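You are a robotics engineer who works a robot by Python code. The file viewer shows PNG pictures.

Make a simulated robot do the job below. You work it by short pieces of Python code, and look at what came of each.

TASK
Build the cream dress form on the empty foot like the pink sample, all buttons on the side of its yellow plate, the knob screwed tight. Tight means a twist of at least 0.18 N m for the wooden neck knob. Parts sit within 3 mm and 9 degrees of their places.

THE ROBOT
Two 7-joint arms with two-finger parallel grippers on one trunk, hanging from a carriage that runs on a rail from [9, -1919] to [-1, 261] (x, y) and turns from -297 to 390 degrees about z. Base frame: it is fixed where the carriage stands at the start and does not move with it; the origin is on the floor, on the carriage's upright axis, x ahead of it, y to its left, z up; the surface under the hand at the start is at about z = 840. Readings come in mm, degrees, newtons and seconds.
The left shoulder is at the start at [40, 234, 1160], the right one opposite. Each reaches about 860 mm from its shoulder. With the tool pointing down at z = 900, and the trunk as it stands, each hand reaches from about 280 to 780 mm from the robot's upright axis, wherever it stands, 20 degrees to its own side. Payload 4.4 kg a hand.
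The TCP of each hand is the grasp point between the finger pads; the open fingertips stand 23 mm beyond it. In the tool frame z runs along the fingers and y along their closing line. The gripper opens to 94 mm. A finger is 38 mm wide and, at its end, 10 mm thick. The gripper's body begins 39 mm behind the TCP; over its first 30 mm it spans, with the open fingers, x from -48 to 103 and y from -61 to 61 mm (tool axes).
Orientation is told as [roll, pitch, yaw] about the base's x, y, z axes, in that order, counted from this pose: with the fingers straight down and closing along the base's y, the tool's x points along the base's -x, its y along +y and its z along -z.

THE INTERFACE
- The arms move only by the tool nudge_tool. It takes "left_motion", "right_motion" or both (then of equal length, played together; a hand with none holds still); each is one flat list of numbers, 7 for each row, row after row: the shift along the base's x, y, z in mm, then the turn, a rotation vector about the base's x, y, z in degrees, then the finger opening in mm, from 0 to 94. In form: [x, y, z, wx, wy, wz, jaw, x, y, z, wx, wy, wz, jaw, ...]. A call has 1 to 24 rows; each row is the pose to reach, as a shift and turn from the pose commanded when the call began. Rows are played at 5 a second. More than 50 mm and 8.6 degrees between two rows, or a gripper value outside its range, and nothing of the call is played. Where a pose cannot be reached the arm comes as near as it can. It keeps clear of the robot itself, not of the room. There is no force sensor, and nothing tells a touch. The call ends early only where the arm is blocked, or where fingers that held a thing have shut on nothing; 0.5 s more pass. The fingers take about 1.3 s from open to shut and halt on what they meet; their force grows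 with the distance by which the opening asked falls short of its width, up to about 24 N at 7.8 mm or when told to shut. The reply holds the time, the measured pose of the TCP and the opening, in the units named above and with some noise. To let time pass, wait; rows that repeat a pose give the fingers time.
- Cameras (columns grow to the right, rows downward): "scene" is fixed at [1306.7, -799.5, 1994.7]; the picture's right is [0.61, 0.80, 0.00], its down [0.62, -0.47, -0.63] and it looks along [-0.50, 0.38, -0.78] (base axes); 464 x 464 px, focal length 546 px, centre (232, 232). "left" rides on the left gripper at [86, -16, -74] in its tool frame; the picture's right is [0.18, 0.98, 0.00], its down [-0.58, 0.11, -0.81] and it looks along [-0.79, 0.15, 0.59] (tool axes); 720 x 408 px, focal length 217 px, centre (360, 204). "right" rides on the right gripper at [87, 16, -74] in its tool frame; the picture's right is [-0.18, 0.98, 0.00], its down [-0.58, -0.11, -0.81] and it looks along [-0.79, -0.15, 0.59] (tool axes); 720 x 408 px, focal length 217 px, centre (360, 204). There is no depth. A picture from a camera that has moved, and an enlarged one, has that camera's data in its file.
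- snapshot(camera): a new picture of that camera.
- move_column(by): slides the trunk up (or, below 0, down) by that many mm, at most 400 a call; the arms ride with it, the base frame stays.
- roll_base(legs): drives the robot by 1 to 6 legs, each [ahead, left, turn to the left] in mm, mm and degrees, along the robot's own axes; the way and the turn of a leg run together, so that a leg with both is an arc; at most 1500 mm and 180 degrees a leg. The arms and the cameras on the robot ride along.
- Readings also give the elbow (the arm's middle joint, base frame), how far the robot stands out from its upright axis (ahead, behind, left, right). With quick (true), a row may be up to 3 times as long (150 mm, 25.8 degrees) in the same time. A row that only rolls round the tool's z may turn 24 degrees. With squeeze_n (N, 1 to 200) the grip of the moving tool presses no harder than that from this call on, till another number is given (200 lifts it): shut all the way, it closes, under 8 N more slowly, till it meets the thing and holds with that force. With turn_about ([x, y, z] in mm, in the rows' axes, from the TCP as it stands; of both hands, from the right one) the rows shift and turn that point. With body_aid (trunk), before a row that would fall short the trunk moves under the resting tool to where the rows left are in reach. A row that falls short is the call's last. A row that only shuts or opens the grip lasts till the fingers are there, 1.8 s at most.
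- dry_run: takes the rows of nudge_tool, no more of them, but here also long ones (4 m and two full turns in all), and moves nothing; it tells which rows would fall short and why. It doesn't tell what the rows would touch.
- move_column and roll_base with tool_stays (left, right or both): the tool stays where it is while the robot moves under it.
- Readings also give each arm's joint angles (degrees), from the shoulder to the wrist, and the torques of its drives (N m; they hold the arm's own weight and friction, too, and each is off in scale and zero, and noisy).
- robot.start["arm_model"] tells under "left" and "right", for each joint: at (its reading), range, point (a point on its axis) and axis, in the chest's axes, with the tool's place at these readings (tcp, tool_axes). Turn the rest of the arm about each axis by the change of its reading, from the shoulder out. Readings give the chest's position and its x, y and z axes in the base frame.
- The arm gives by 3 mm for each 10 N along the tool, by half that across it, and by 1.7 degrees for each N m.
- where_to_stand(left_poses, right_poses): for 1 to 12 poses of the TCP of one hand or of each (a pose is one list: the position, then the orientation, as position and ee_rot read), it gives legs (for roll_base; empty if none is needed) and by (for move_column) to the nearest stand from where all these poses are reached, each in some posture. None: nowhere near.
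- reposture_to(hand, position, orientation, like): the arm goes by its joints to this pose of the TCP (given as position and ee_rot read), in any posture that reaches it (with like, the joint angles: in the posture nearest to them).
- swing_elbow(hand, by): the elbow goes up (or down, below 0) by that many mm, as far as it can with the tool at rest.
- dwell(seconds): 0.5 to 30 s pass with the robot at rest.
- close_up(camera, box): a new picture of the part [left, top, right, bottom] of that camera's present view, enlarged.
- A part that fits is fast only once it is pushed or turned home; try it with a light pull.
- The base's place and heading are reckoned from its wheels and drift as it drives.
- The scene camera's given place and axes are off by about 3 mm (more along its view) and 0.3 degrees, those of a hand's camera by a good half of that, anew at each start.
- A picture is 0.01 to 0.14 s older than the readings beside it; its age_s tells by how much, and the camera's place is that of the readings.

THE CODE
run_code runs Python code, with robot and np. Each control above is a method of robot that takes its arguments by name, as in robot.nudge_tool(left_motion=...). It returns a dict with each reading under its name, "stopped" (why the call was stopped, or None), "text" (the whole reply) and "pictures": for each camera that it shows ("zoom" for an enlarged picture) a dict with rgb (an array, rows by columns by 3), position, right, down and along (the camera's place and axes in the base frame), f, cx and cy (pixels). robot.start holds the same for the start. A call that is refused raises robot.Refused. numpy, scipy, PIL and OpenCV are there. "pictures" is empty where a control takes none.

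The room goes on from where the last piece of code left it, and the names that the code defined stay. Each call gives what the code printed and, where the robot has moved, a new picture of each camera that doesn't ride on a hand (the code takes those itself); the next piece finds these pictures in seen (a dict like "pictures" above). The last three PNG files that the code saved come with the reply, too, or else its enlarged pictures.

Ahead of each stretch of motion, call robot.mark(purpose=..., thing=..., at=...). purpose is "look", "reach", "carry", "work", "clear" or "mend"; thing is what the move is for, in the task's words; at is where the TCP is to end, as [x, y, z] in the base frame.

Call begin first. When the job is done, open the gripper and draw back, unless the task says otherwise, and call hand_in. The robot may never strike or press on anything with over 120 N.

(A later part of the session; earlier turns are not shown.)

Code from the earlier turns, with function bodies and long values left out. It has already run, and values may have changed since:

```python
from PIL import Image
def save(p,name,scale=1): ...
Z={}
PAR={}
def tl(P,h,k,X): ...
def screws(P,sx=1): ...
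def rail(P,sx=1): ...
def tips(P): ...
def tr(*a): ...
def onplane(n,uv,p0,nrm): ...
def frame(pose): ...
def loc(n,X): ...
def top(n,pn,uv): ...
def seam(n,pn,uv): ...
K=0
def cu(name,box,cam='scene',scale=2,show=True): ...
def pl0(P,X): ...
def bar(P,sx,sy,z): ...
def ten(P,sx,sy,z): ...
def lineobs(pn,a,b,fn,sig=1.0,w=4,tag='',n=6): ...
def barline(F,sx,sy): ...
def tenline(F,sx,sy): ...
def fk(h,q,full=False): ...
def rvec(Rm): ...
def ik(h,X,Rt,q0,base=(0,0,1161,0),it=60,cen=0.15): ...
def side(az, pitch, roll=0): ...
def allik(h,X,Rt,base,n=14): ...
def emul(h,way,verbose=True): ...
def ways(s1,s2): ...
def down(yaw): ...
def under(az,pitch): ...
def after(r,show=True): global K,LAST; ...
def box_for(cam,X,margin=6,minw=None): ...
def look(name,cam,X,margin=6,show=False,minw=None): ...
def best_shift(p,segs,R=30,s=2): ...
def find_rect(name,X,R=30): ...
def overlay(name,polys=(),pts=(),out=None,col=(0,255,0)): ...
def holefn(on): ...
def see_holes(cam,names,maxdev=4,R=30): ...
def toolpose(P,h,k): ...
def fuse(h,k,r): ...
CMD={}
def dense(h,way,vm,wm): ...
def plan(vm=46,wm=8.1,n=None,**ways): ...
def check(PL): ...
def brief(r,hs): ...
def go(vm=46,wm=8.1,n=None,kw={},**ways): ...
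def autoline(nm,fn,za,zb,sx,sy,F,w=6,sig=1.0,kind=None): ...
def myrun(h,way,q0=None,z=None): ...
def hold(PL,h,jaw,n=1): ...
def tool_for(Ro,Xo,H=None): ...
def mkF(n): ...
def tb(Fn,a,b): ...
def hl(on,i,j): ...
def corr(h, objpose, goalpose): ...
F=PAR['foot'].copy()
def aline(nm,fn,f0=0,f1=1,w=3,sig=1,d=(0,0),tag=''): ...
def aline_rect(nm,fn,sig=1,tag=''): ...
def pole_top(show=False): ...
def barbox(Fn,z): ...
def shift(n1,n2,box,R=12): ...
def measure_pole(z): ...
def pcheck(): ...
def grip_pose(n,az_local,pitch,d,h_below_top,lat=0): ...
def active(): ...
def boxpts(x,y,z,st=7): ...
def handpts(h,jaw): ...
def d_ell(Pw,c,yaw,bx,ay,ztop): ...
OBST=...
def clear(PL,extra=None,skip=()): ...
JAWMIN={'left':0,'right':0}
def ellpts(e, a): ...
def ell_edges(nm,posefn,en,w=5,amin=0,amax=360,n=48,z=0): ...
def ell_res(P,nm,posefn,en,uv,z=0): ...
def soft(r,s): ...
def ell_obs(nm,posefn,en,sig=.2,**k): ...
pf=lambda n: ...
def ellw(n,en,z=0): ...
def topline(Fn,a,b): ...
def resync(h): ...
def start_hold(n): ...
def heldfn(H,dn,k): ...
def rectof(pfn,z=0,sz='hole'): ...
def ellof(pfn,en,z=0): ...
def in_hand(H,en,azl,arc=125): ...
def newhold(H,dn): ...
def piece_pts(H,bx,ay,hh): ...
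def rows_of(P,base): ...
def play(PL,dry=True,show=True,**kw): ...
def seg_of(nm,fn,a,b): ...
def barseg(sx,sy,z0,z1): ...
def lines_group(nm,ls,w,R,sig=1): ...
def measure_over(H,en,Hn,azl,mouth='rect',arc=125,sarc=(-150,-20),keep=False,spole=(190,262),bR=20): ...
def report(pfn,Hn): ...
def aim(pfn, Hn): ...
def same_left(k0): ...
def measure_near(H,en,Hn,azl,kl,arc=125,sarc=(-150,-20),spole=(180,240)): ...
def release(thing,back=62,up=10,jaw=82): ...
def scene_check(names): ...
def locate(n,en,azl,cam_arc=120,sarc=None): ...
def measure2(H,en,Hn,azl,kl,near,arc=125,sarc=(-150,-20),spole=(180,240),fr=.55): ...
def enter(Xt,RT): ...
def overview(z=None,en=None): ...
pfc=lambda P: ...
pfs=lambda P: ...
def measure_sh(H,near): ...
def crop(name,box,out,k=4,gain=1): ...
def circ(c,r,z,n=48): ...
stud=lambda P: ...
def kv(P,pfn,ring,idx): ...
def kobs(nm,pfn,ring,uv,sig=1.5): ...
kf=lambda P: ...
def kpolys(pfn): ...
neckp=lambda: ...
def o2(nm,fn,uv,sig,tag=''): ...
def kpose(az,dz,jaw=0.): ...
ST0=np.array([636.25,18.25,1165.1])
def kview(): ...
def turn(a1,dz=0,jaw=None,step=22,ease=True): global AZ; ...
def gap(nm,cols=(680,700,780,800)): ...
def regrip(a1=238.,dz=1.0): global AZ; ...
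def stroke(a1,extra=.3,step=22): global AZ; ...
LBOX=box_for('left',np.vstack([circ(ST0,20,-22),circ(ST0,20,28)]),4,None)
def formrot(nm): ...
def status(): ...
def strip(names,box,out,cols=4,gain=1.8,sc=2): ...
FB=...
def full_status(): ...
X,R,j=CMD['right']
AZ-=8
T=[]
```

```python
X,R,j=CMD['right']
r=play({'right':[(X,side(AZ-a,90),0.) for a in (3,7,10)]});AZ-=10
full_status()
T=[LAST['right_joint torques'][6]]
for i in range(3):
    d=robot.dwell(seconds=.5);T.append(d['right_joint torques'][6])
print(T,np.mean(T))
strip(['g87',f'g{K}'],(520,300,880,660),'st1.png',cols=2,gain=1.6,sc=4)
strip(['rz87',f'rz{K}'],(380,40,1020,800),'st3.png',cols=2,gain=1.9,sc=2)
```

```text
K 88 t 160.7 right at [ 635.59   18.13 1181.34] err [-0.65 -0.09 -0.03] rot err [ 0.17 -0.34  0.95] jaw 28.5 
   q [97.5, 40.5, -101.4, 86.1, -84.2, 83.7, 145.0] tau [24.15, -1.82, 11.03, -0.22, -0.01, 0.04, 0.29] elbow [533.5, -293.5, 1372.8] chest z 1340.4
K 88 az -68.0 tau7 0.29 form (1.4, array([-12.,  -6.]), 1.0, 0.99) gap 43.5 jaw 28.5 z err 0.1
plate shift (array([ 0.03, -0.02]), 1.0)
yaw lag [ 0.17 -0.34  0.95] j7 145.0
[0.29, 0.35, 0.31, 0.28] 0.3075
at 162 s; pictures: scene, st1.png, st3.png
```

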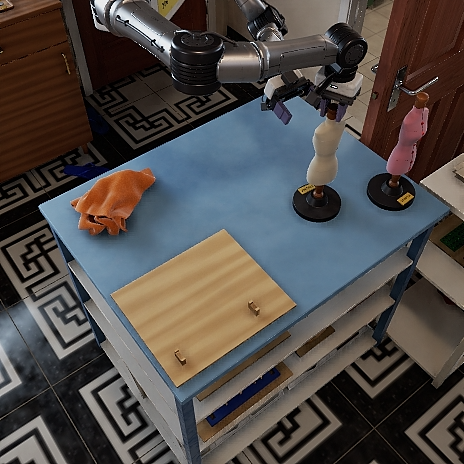

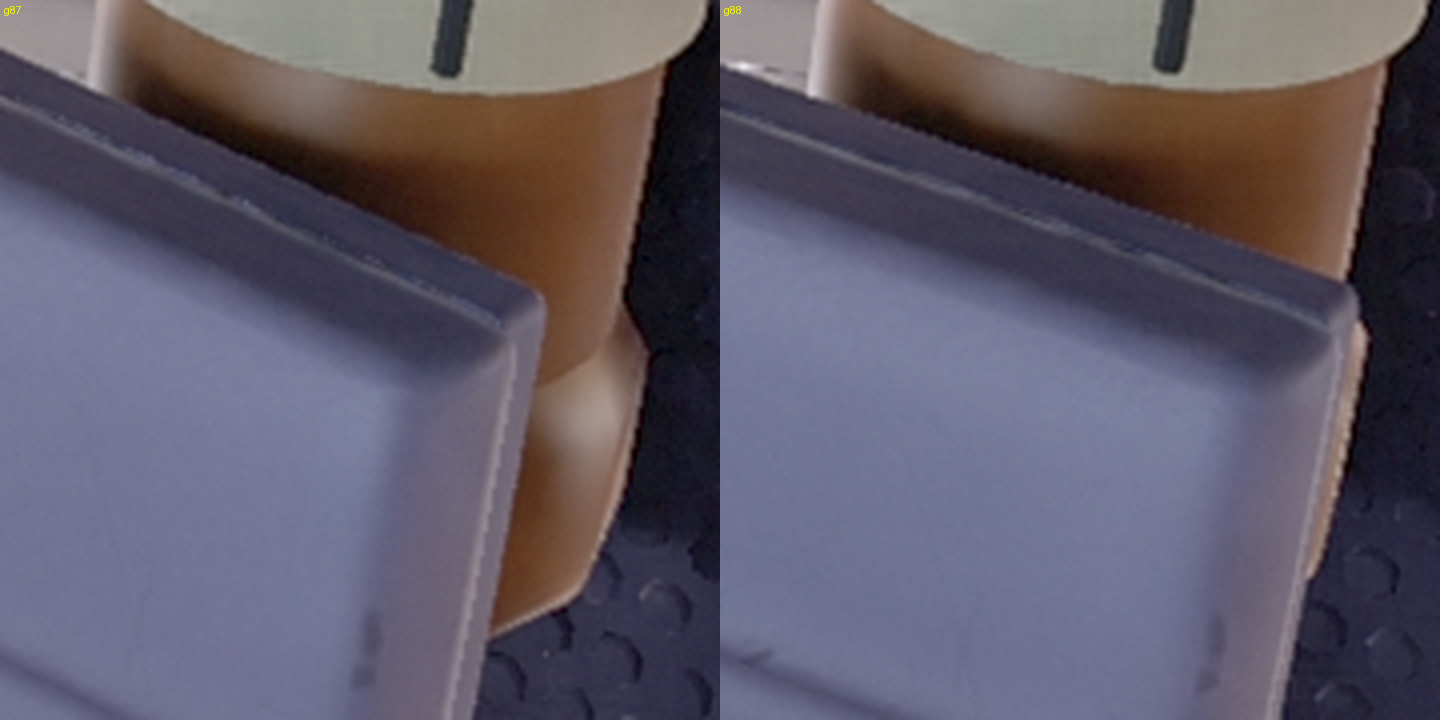

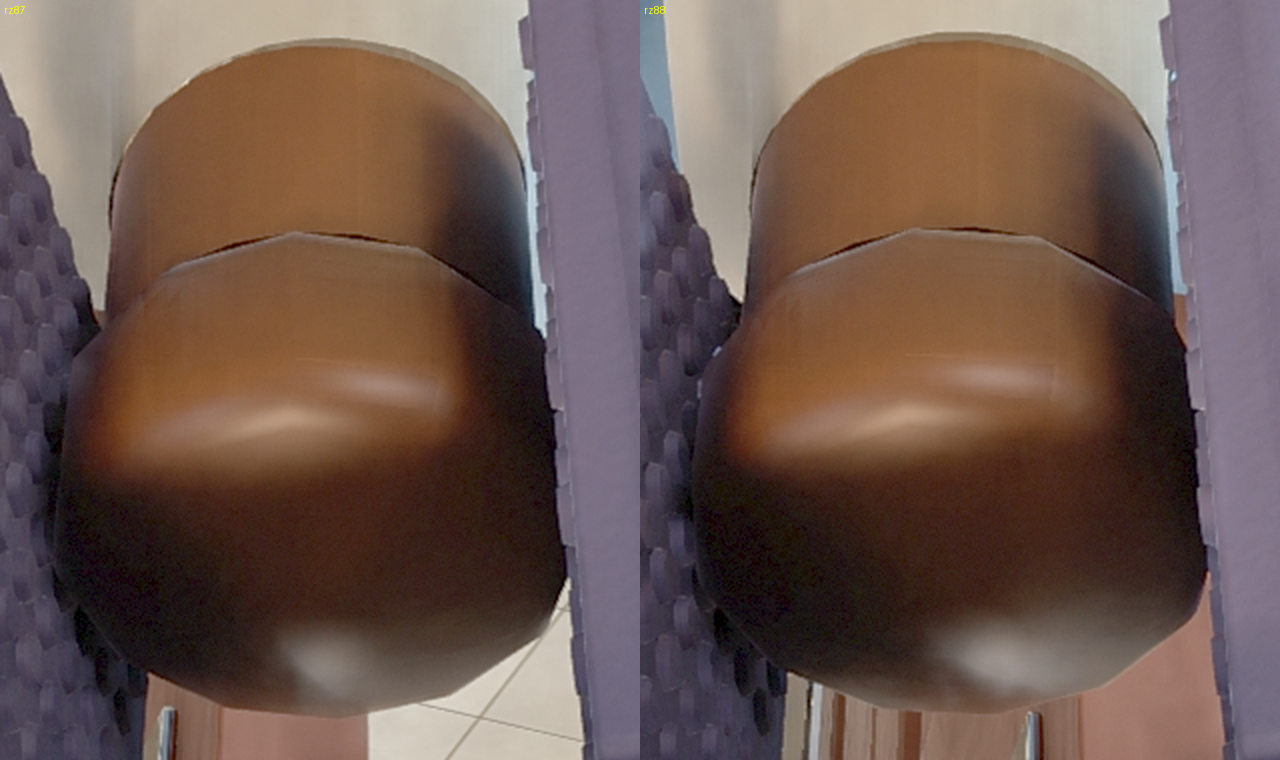

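```python
X,R,j=CMD['right']
r=play({'right':[(X,side(AZ-a,90),0.) for a in (3,6)]});AZ-=6
full_status()
T=[LAST['right_joint torques'][6]]
for i in range(3):
    d=robot.dwell(seconds=.5);T.append(d['right_joint torques'][6])
print(T,np.mean(T))
strip(['rz88',f'rz{K}'],(380,40,1020,800),'st3.png',cols=2,gain=1.9,sc=2)
save(robot.snapshot(camera='left')['pictures']['left'],'l.png',2)
```

```text
K 89 t 162.8 right at [ 635.95   17.95 1181.63] err [-0.29 -0.27  0.25] rot err [ 0.1  -0.37  0.86] jaw 28.8 
   q [97.5, 40.5, -101.4, 86.0, -84.2, 83.7, 151.0] tau [23.76, -2.08, 11.13, -1.11, 0.17, 0.13, 0.19] elbow [535.9, -291.6, 1376.2] chest z 1340.4
K 89 az -74.0 tau7 0.19 form (1.0, array([-9., -7.]), 1.0, 0.99) gap 53.3 jaw 28.8 z err 0.0
plate shift (array([ 0.06, -0.04]), 1.0)
yaw lag [ 0.1  -0.37  0.86] j7 151.0
[0.19, 0.31, 0.29, 0.27] 0.265
at 164 s; pictures: scene, st3.png, l.png
```

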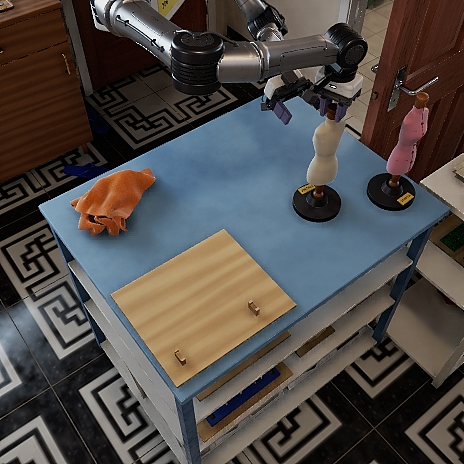

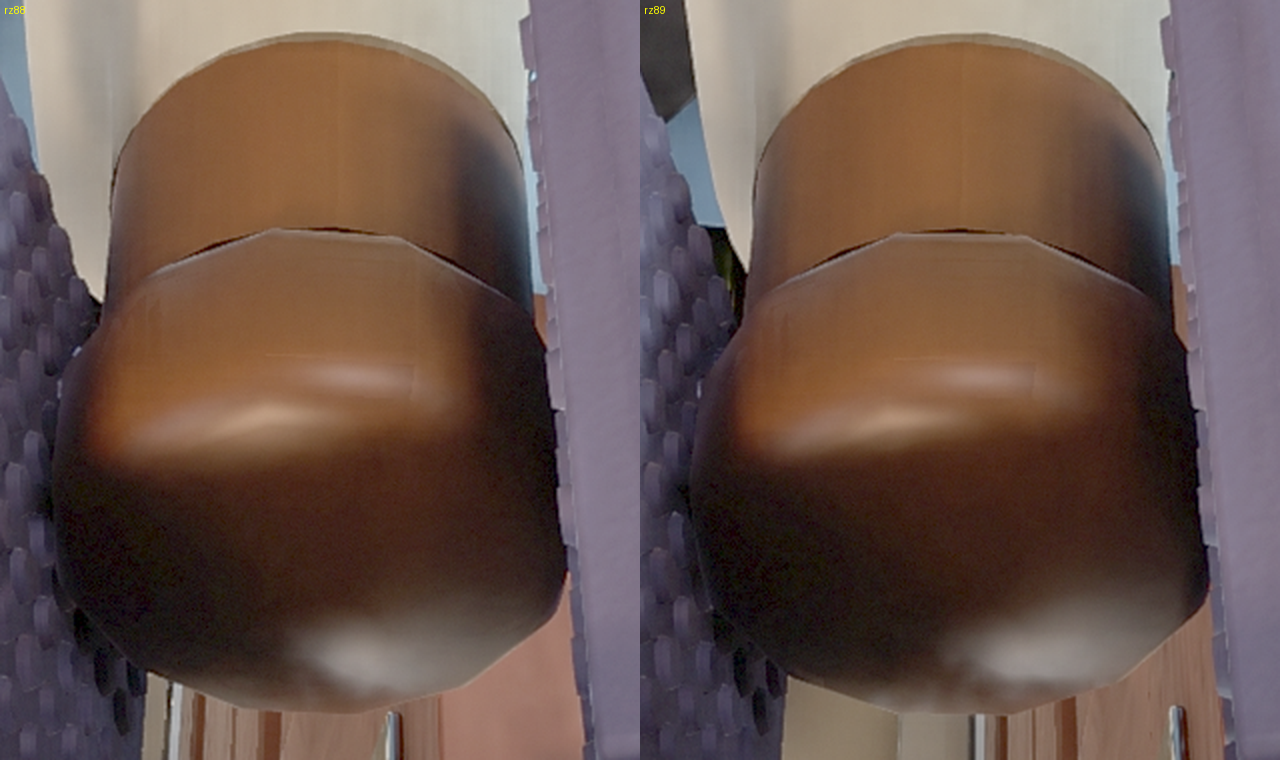

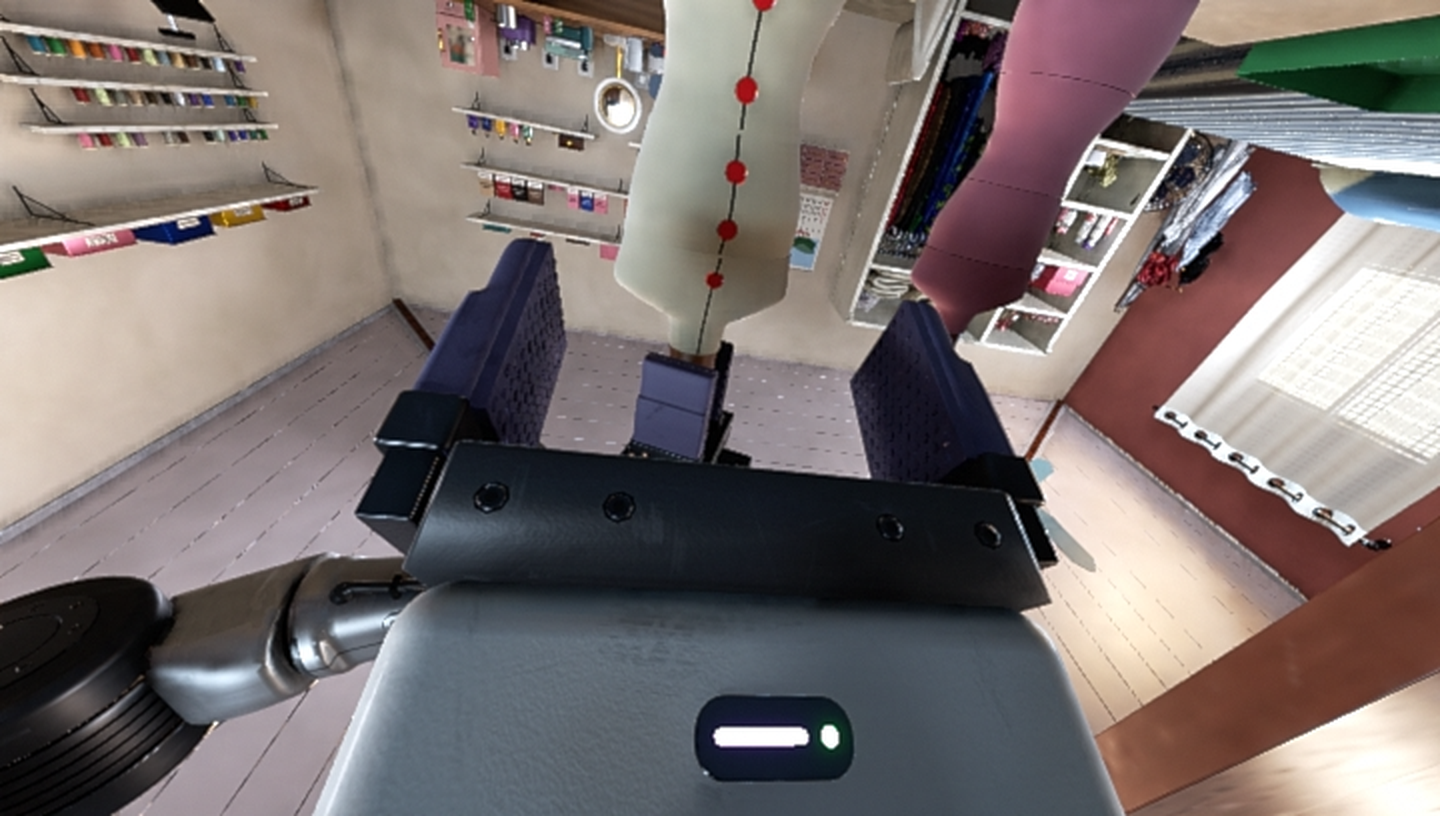

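```python
X,R,j=CMD['right'];XE=np.array([575.,-110,1275])
robot.mark(purpose='clear',thing='wooden neck knob',at=[float(v) for v in XE])
c0=list(CMD['right']);CMD['right'][2]=52.
PL=plan(vm=34,right=[(X+[0,0,45],R,70.),(XE,side(-55,90),94.)],left=[(np.array([450.,28,1110]),under(-2,38),94.)])
CMD['right']=c0
PL['right']=[(X,R,52.)]+PL['right'];PL['left']=[tuple(CMD['left'])]+PL['left']
print(OBST['neck'],OBST['pole'])
OBST['knob']=([636.3,18.2],0,15,15,1186)
JAWMIN['right']=0
m=clear(PL);print([p[0].round(0) for p in PL['right']])
assert m>=7
r=play(PL)
T=[LAST['right_joint torques'][6]]
for i in range(2):
    d=robot.dwell(seconds=.5);T.append(d['right_joint torques'][6])
print('zero',T,np.mean(T))
look('fl','left',np.vstack([circ(ST0,50,30),circ(ST0,70,-300)]),margin=4,show=True)
cu('c',[280,75,440,235],'scene')
save(robot.snapshot(camera='right')['pictures']['right'],'r.png',2)
```

```text
(array([636.35,  17.84, 879.68,  -5.99,   0.  ,   0.  ]), -6, 14, 15, 1156) (array([636.35,  17.84, 879.68,  -5.99,   0.  ,   0.  ]), -6, 7, 10.5, 1166)
rows 9 clearances {('right', 'pole'): (19, 0), ('right', 'sh'): (23, 0), ('right', 'neck'): (12, 0), ('right', 'knob'): (11, 0)}
[array([ 636.,   18., 1181.]), array([ 636.,   18., 1197.]), array([ 636.,   18., 1228.]), array([ 628.,    1., 1252.]), array([ 616.,  -25., 1263.]), array([ 602.,  -52., 1270.]), array([ 589.,  -80., 1274.]), array([ 580., -100., 1275.]), array([ 575., -110., 1275.])]
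K 90 t 167.2 right at [ 575.05 -110.43 1273.92] err [ 0.05 -0.43 -1.08] rot err [ 0.14 -0.21  0.1 ] jaw 93.6 
   q [107.1, 61.1, -95.9, 110.1, -79.3, 95.5, 137.2] tau [17.38, -3.47, 12.73, -1.27, -0.02, 0.06, 0.04] elbow [501.3, -428.0, 1399.1] chest z 1339.9
K 90 t 167.2 left at [ 450.21   28.99 1110.55] err [0.21 0.99 0.55] rot err [-0.07  0.24 -0.04] jaw 93.9 
   q [42.5, 3.6, -66.9, 112.0, 8.6, -82.5, 43.7] tau [22.82, -6.12, 5.37, 3.49, -0.63, 0.59, -0.07] elbow [128.0, 257.1, 1070.2] chest z 1339.9
zero [0.04, 0.06, 0.05] 0.05000000000000001
at 168 s; pictures: scene, fl.png, c.png, r.png
```

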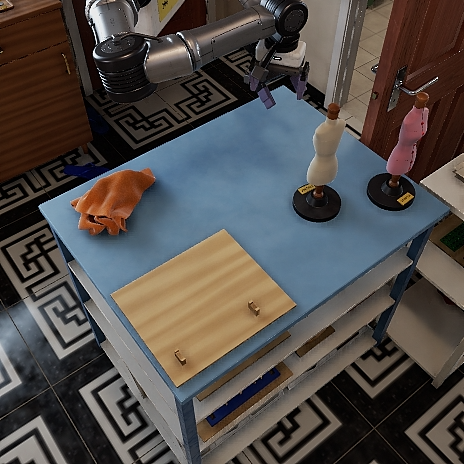

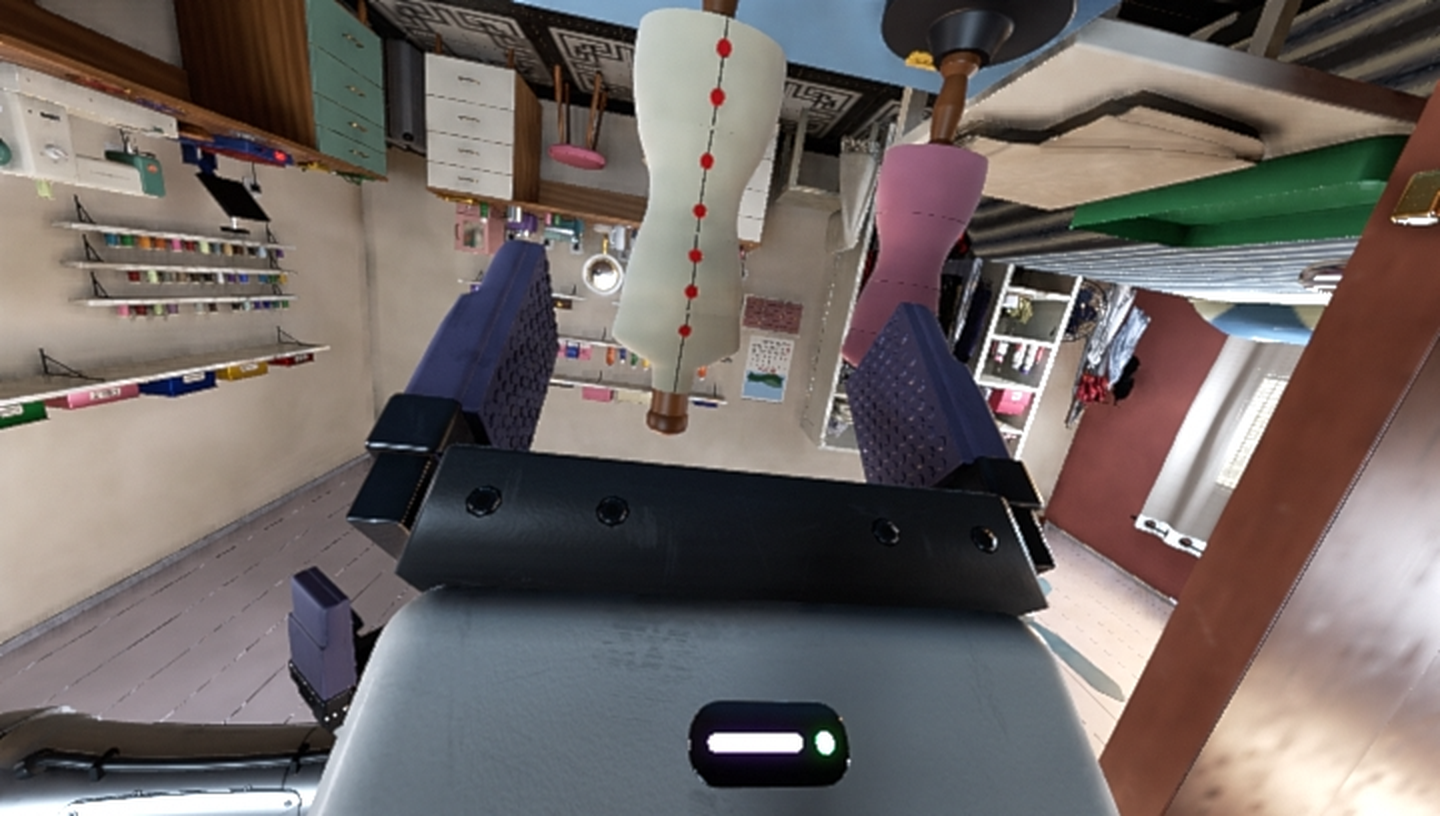

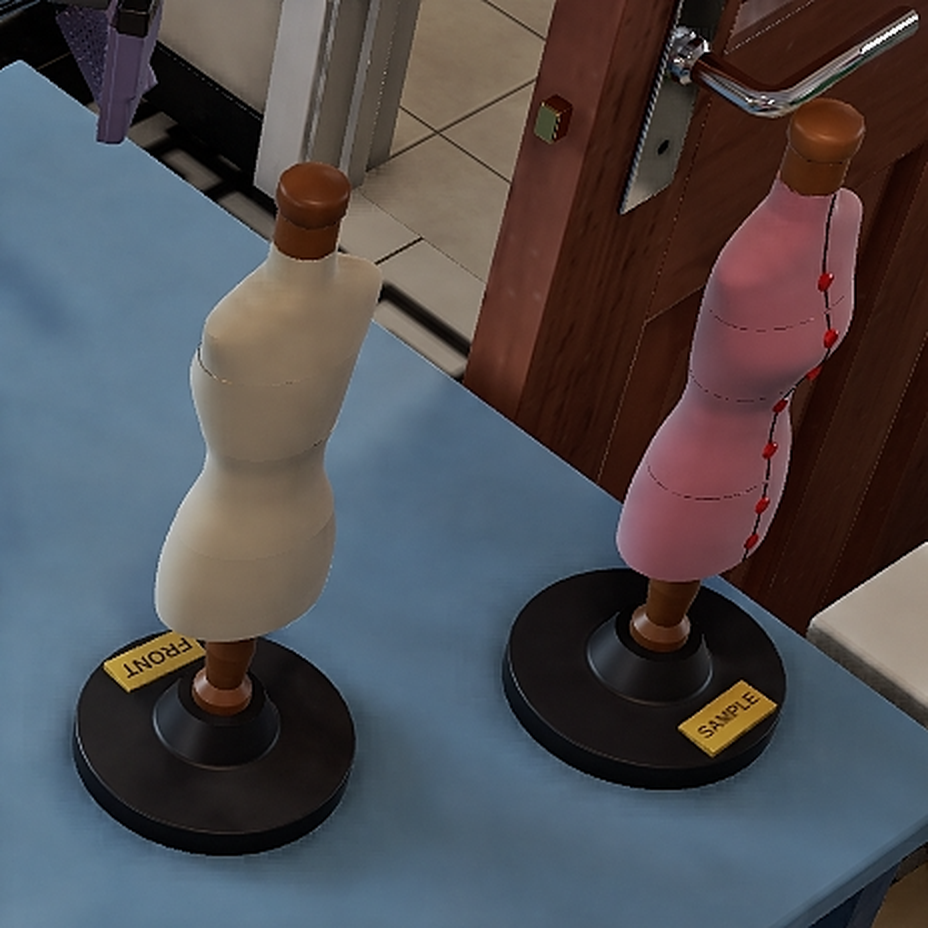

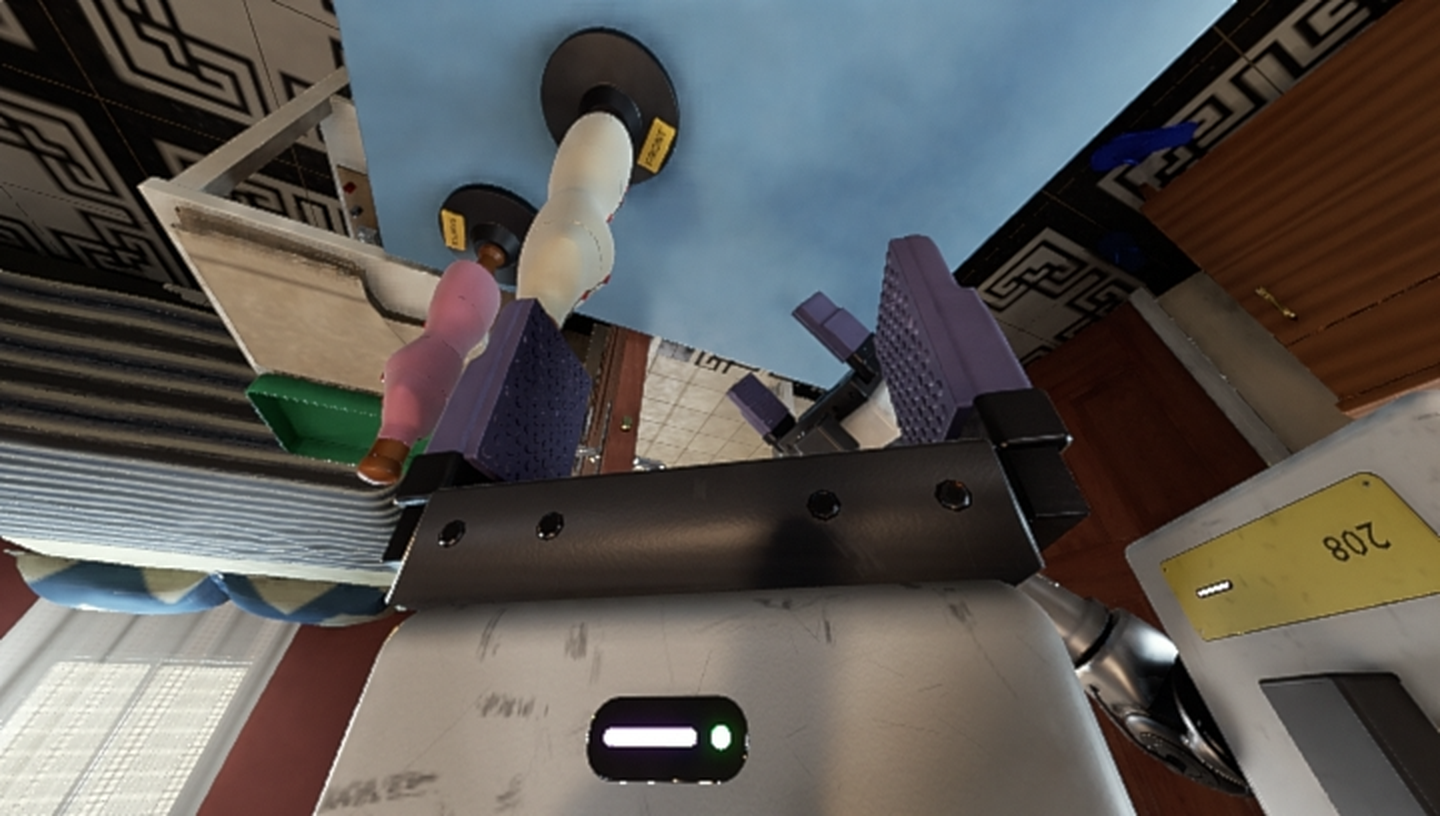

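```python
print(F)
# knob phase at the end of tightening: hand az -74(+0.6 give), slipped by about 15-16 deg off the flats
PAR['knobF']=np.array([F[0],F[1],1155.2,5.18+(-73.4-170)+16,0,0]);kF=lambda P:frame(P['knobF'])
for cam in ('left','scene'):
    look('fin'+cam,cam,np.vstack([circ(ST0,25,25),circ(ST0,25,-35)]),margin=3);overlay('fin'+cam,kpolys(kF))
PAR.pop('knobF')
cu('finb',[300,0,410,225],'left',show=False);im=Image.fromarray(np.asarray(Z['finb']['rgb']).astype(np.uint8)).rotate(180);im.resize((im.width*2,im.height*2),Image.LANCZOS).save('finb.png')
cu('footE',FB,'scene',show=False);print(shift('foot0','footE',(240,250,400,360),R=20),shift('foot0','footE',(420,300,570,420),R=20))
```

```text
[636.35  17.84 879.68  -5.99   0.     0.  ]
(array([ 0.13, -0.09]), 1.0) (array([0.68, 0.86]), 0.97)
at 168 s; pictures: finleft.png, finscene.png, finb.png
```

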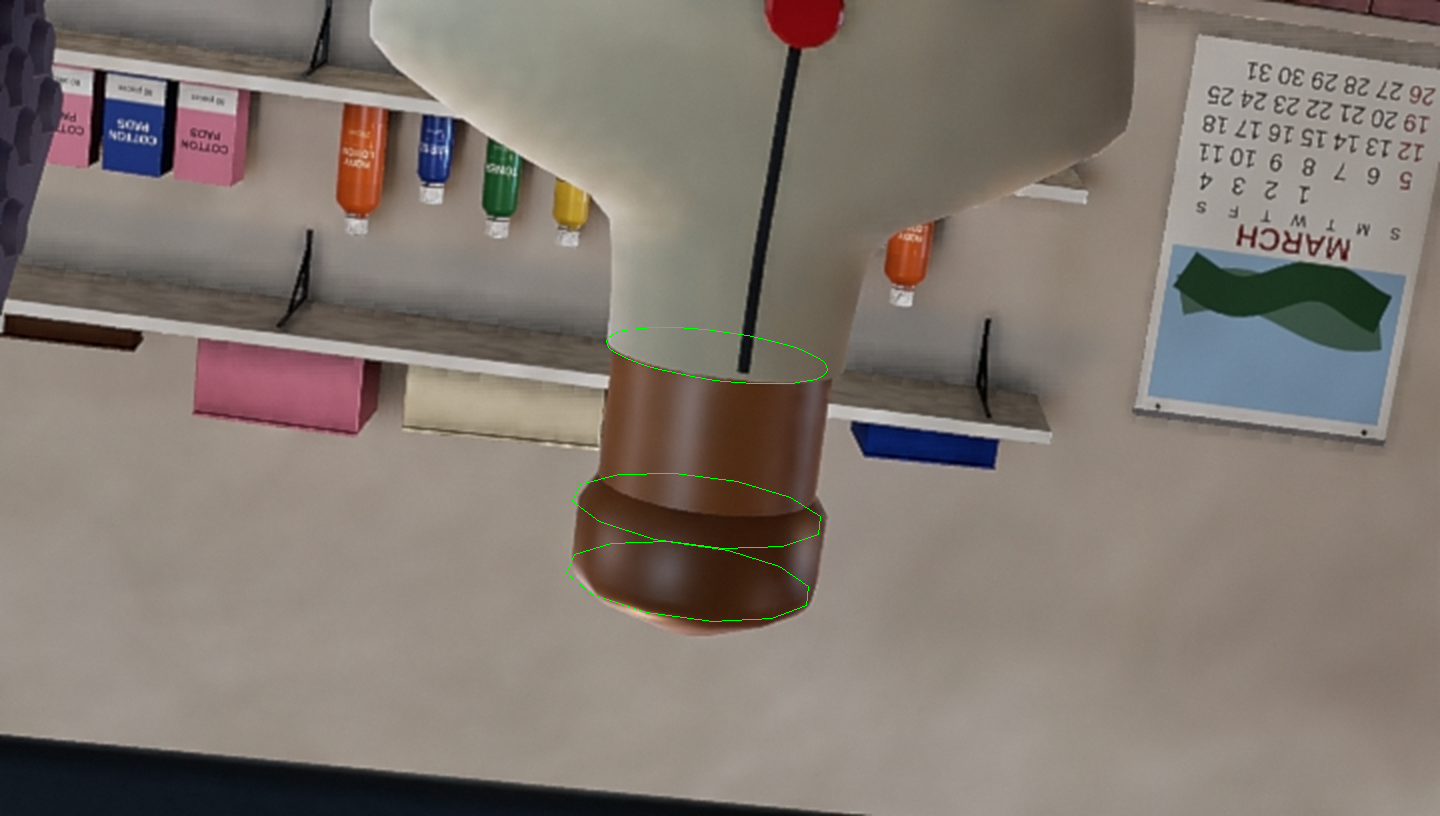

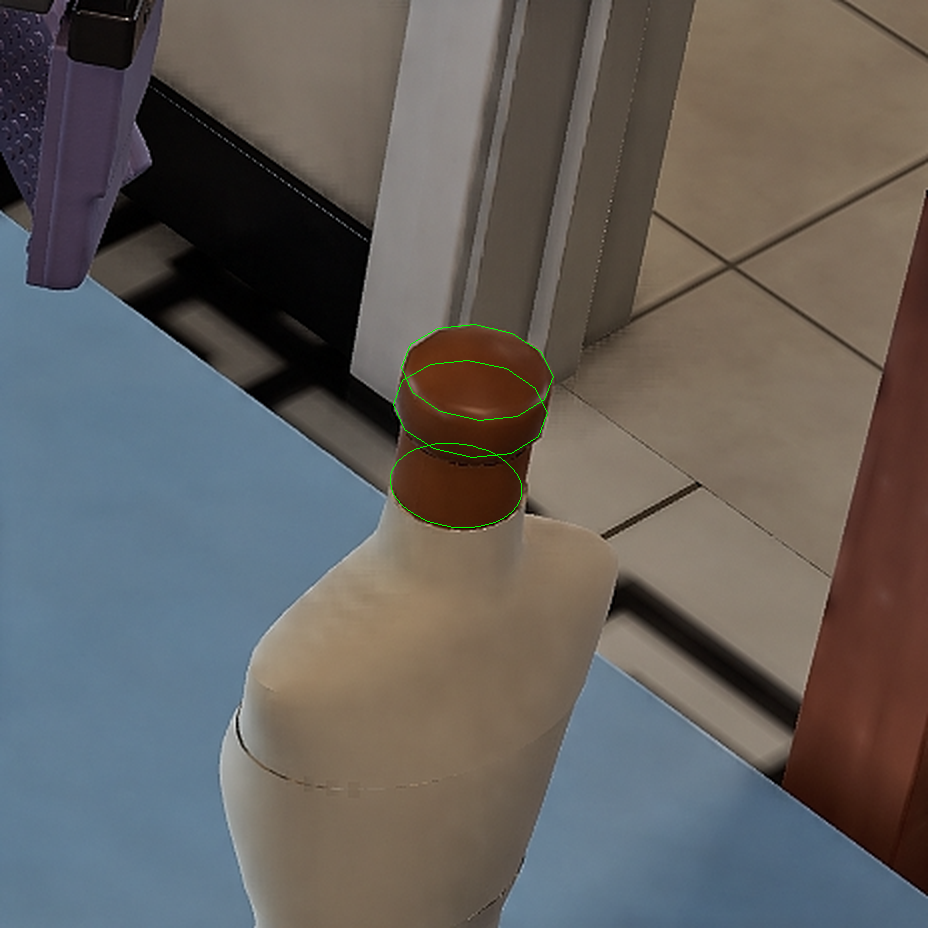

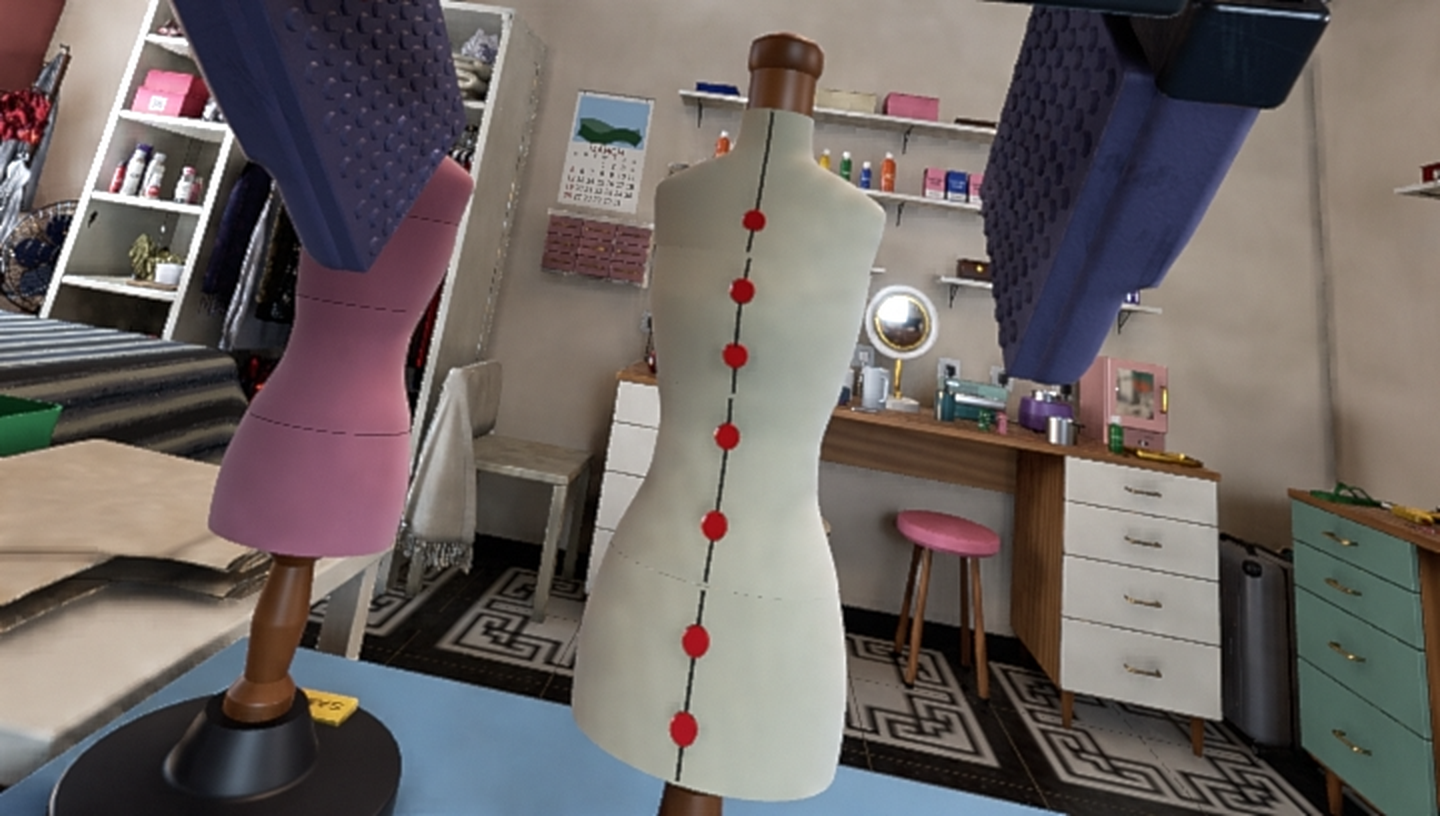

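Request:
hand_in()

```text
Handed in.
```

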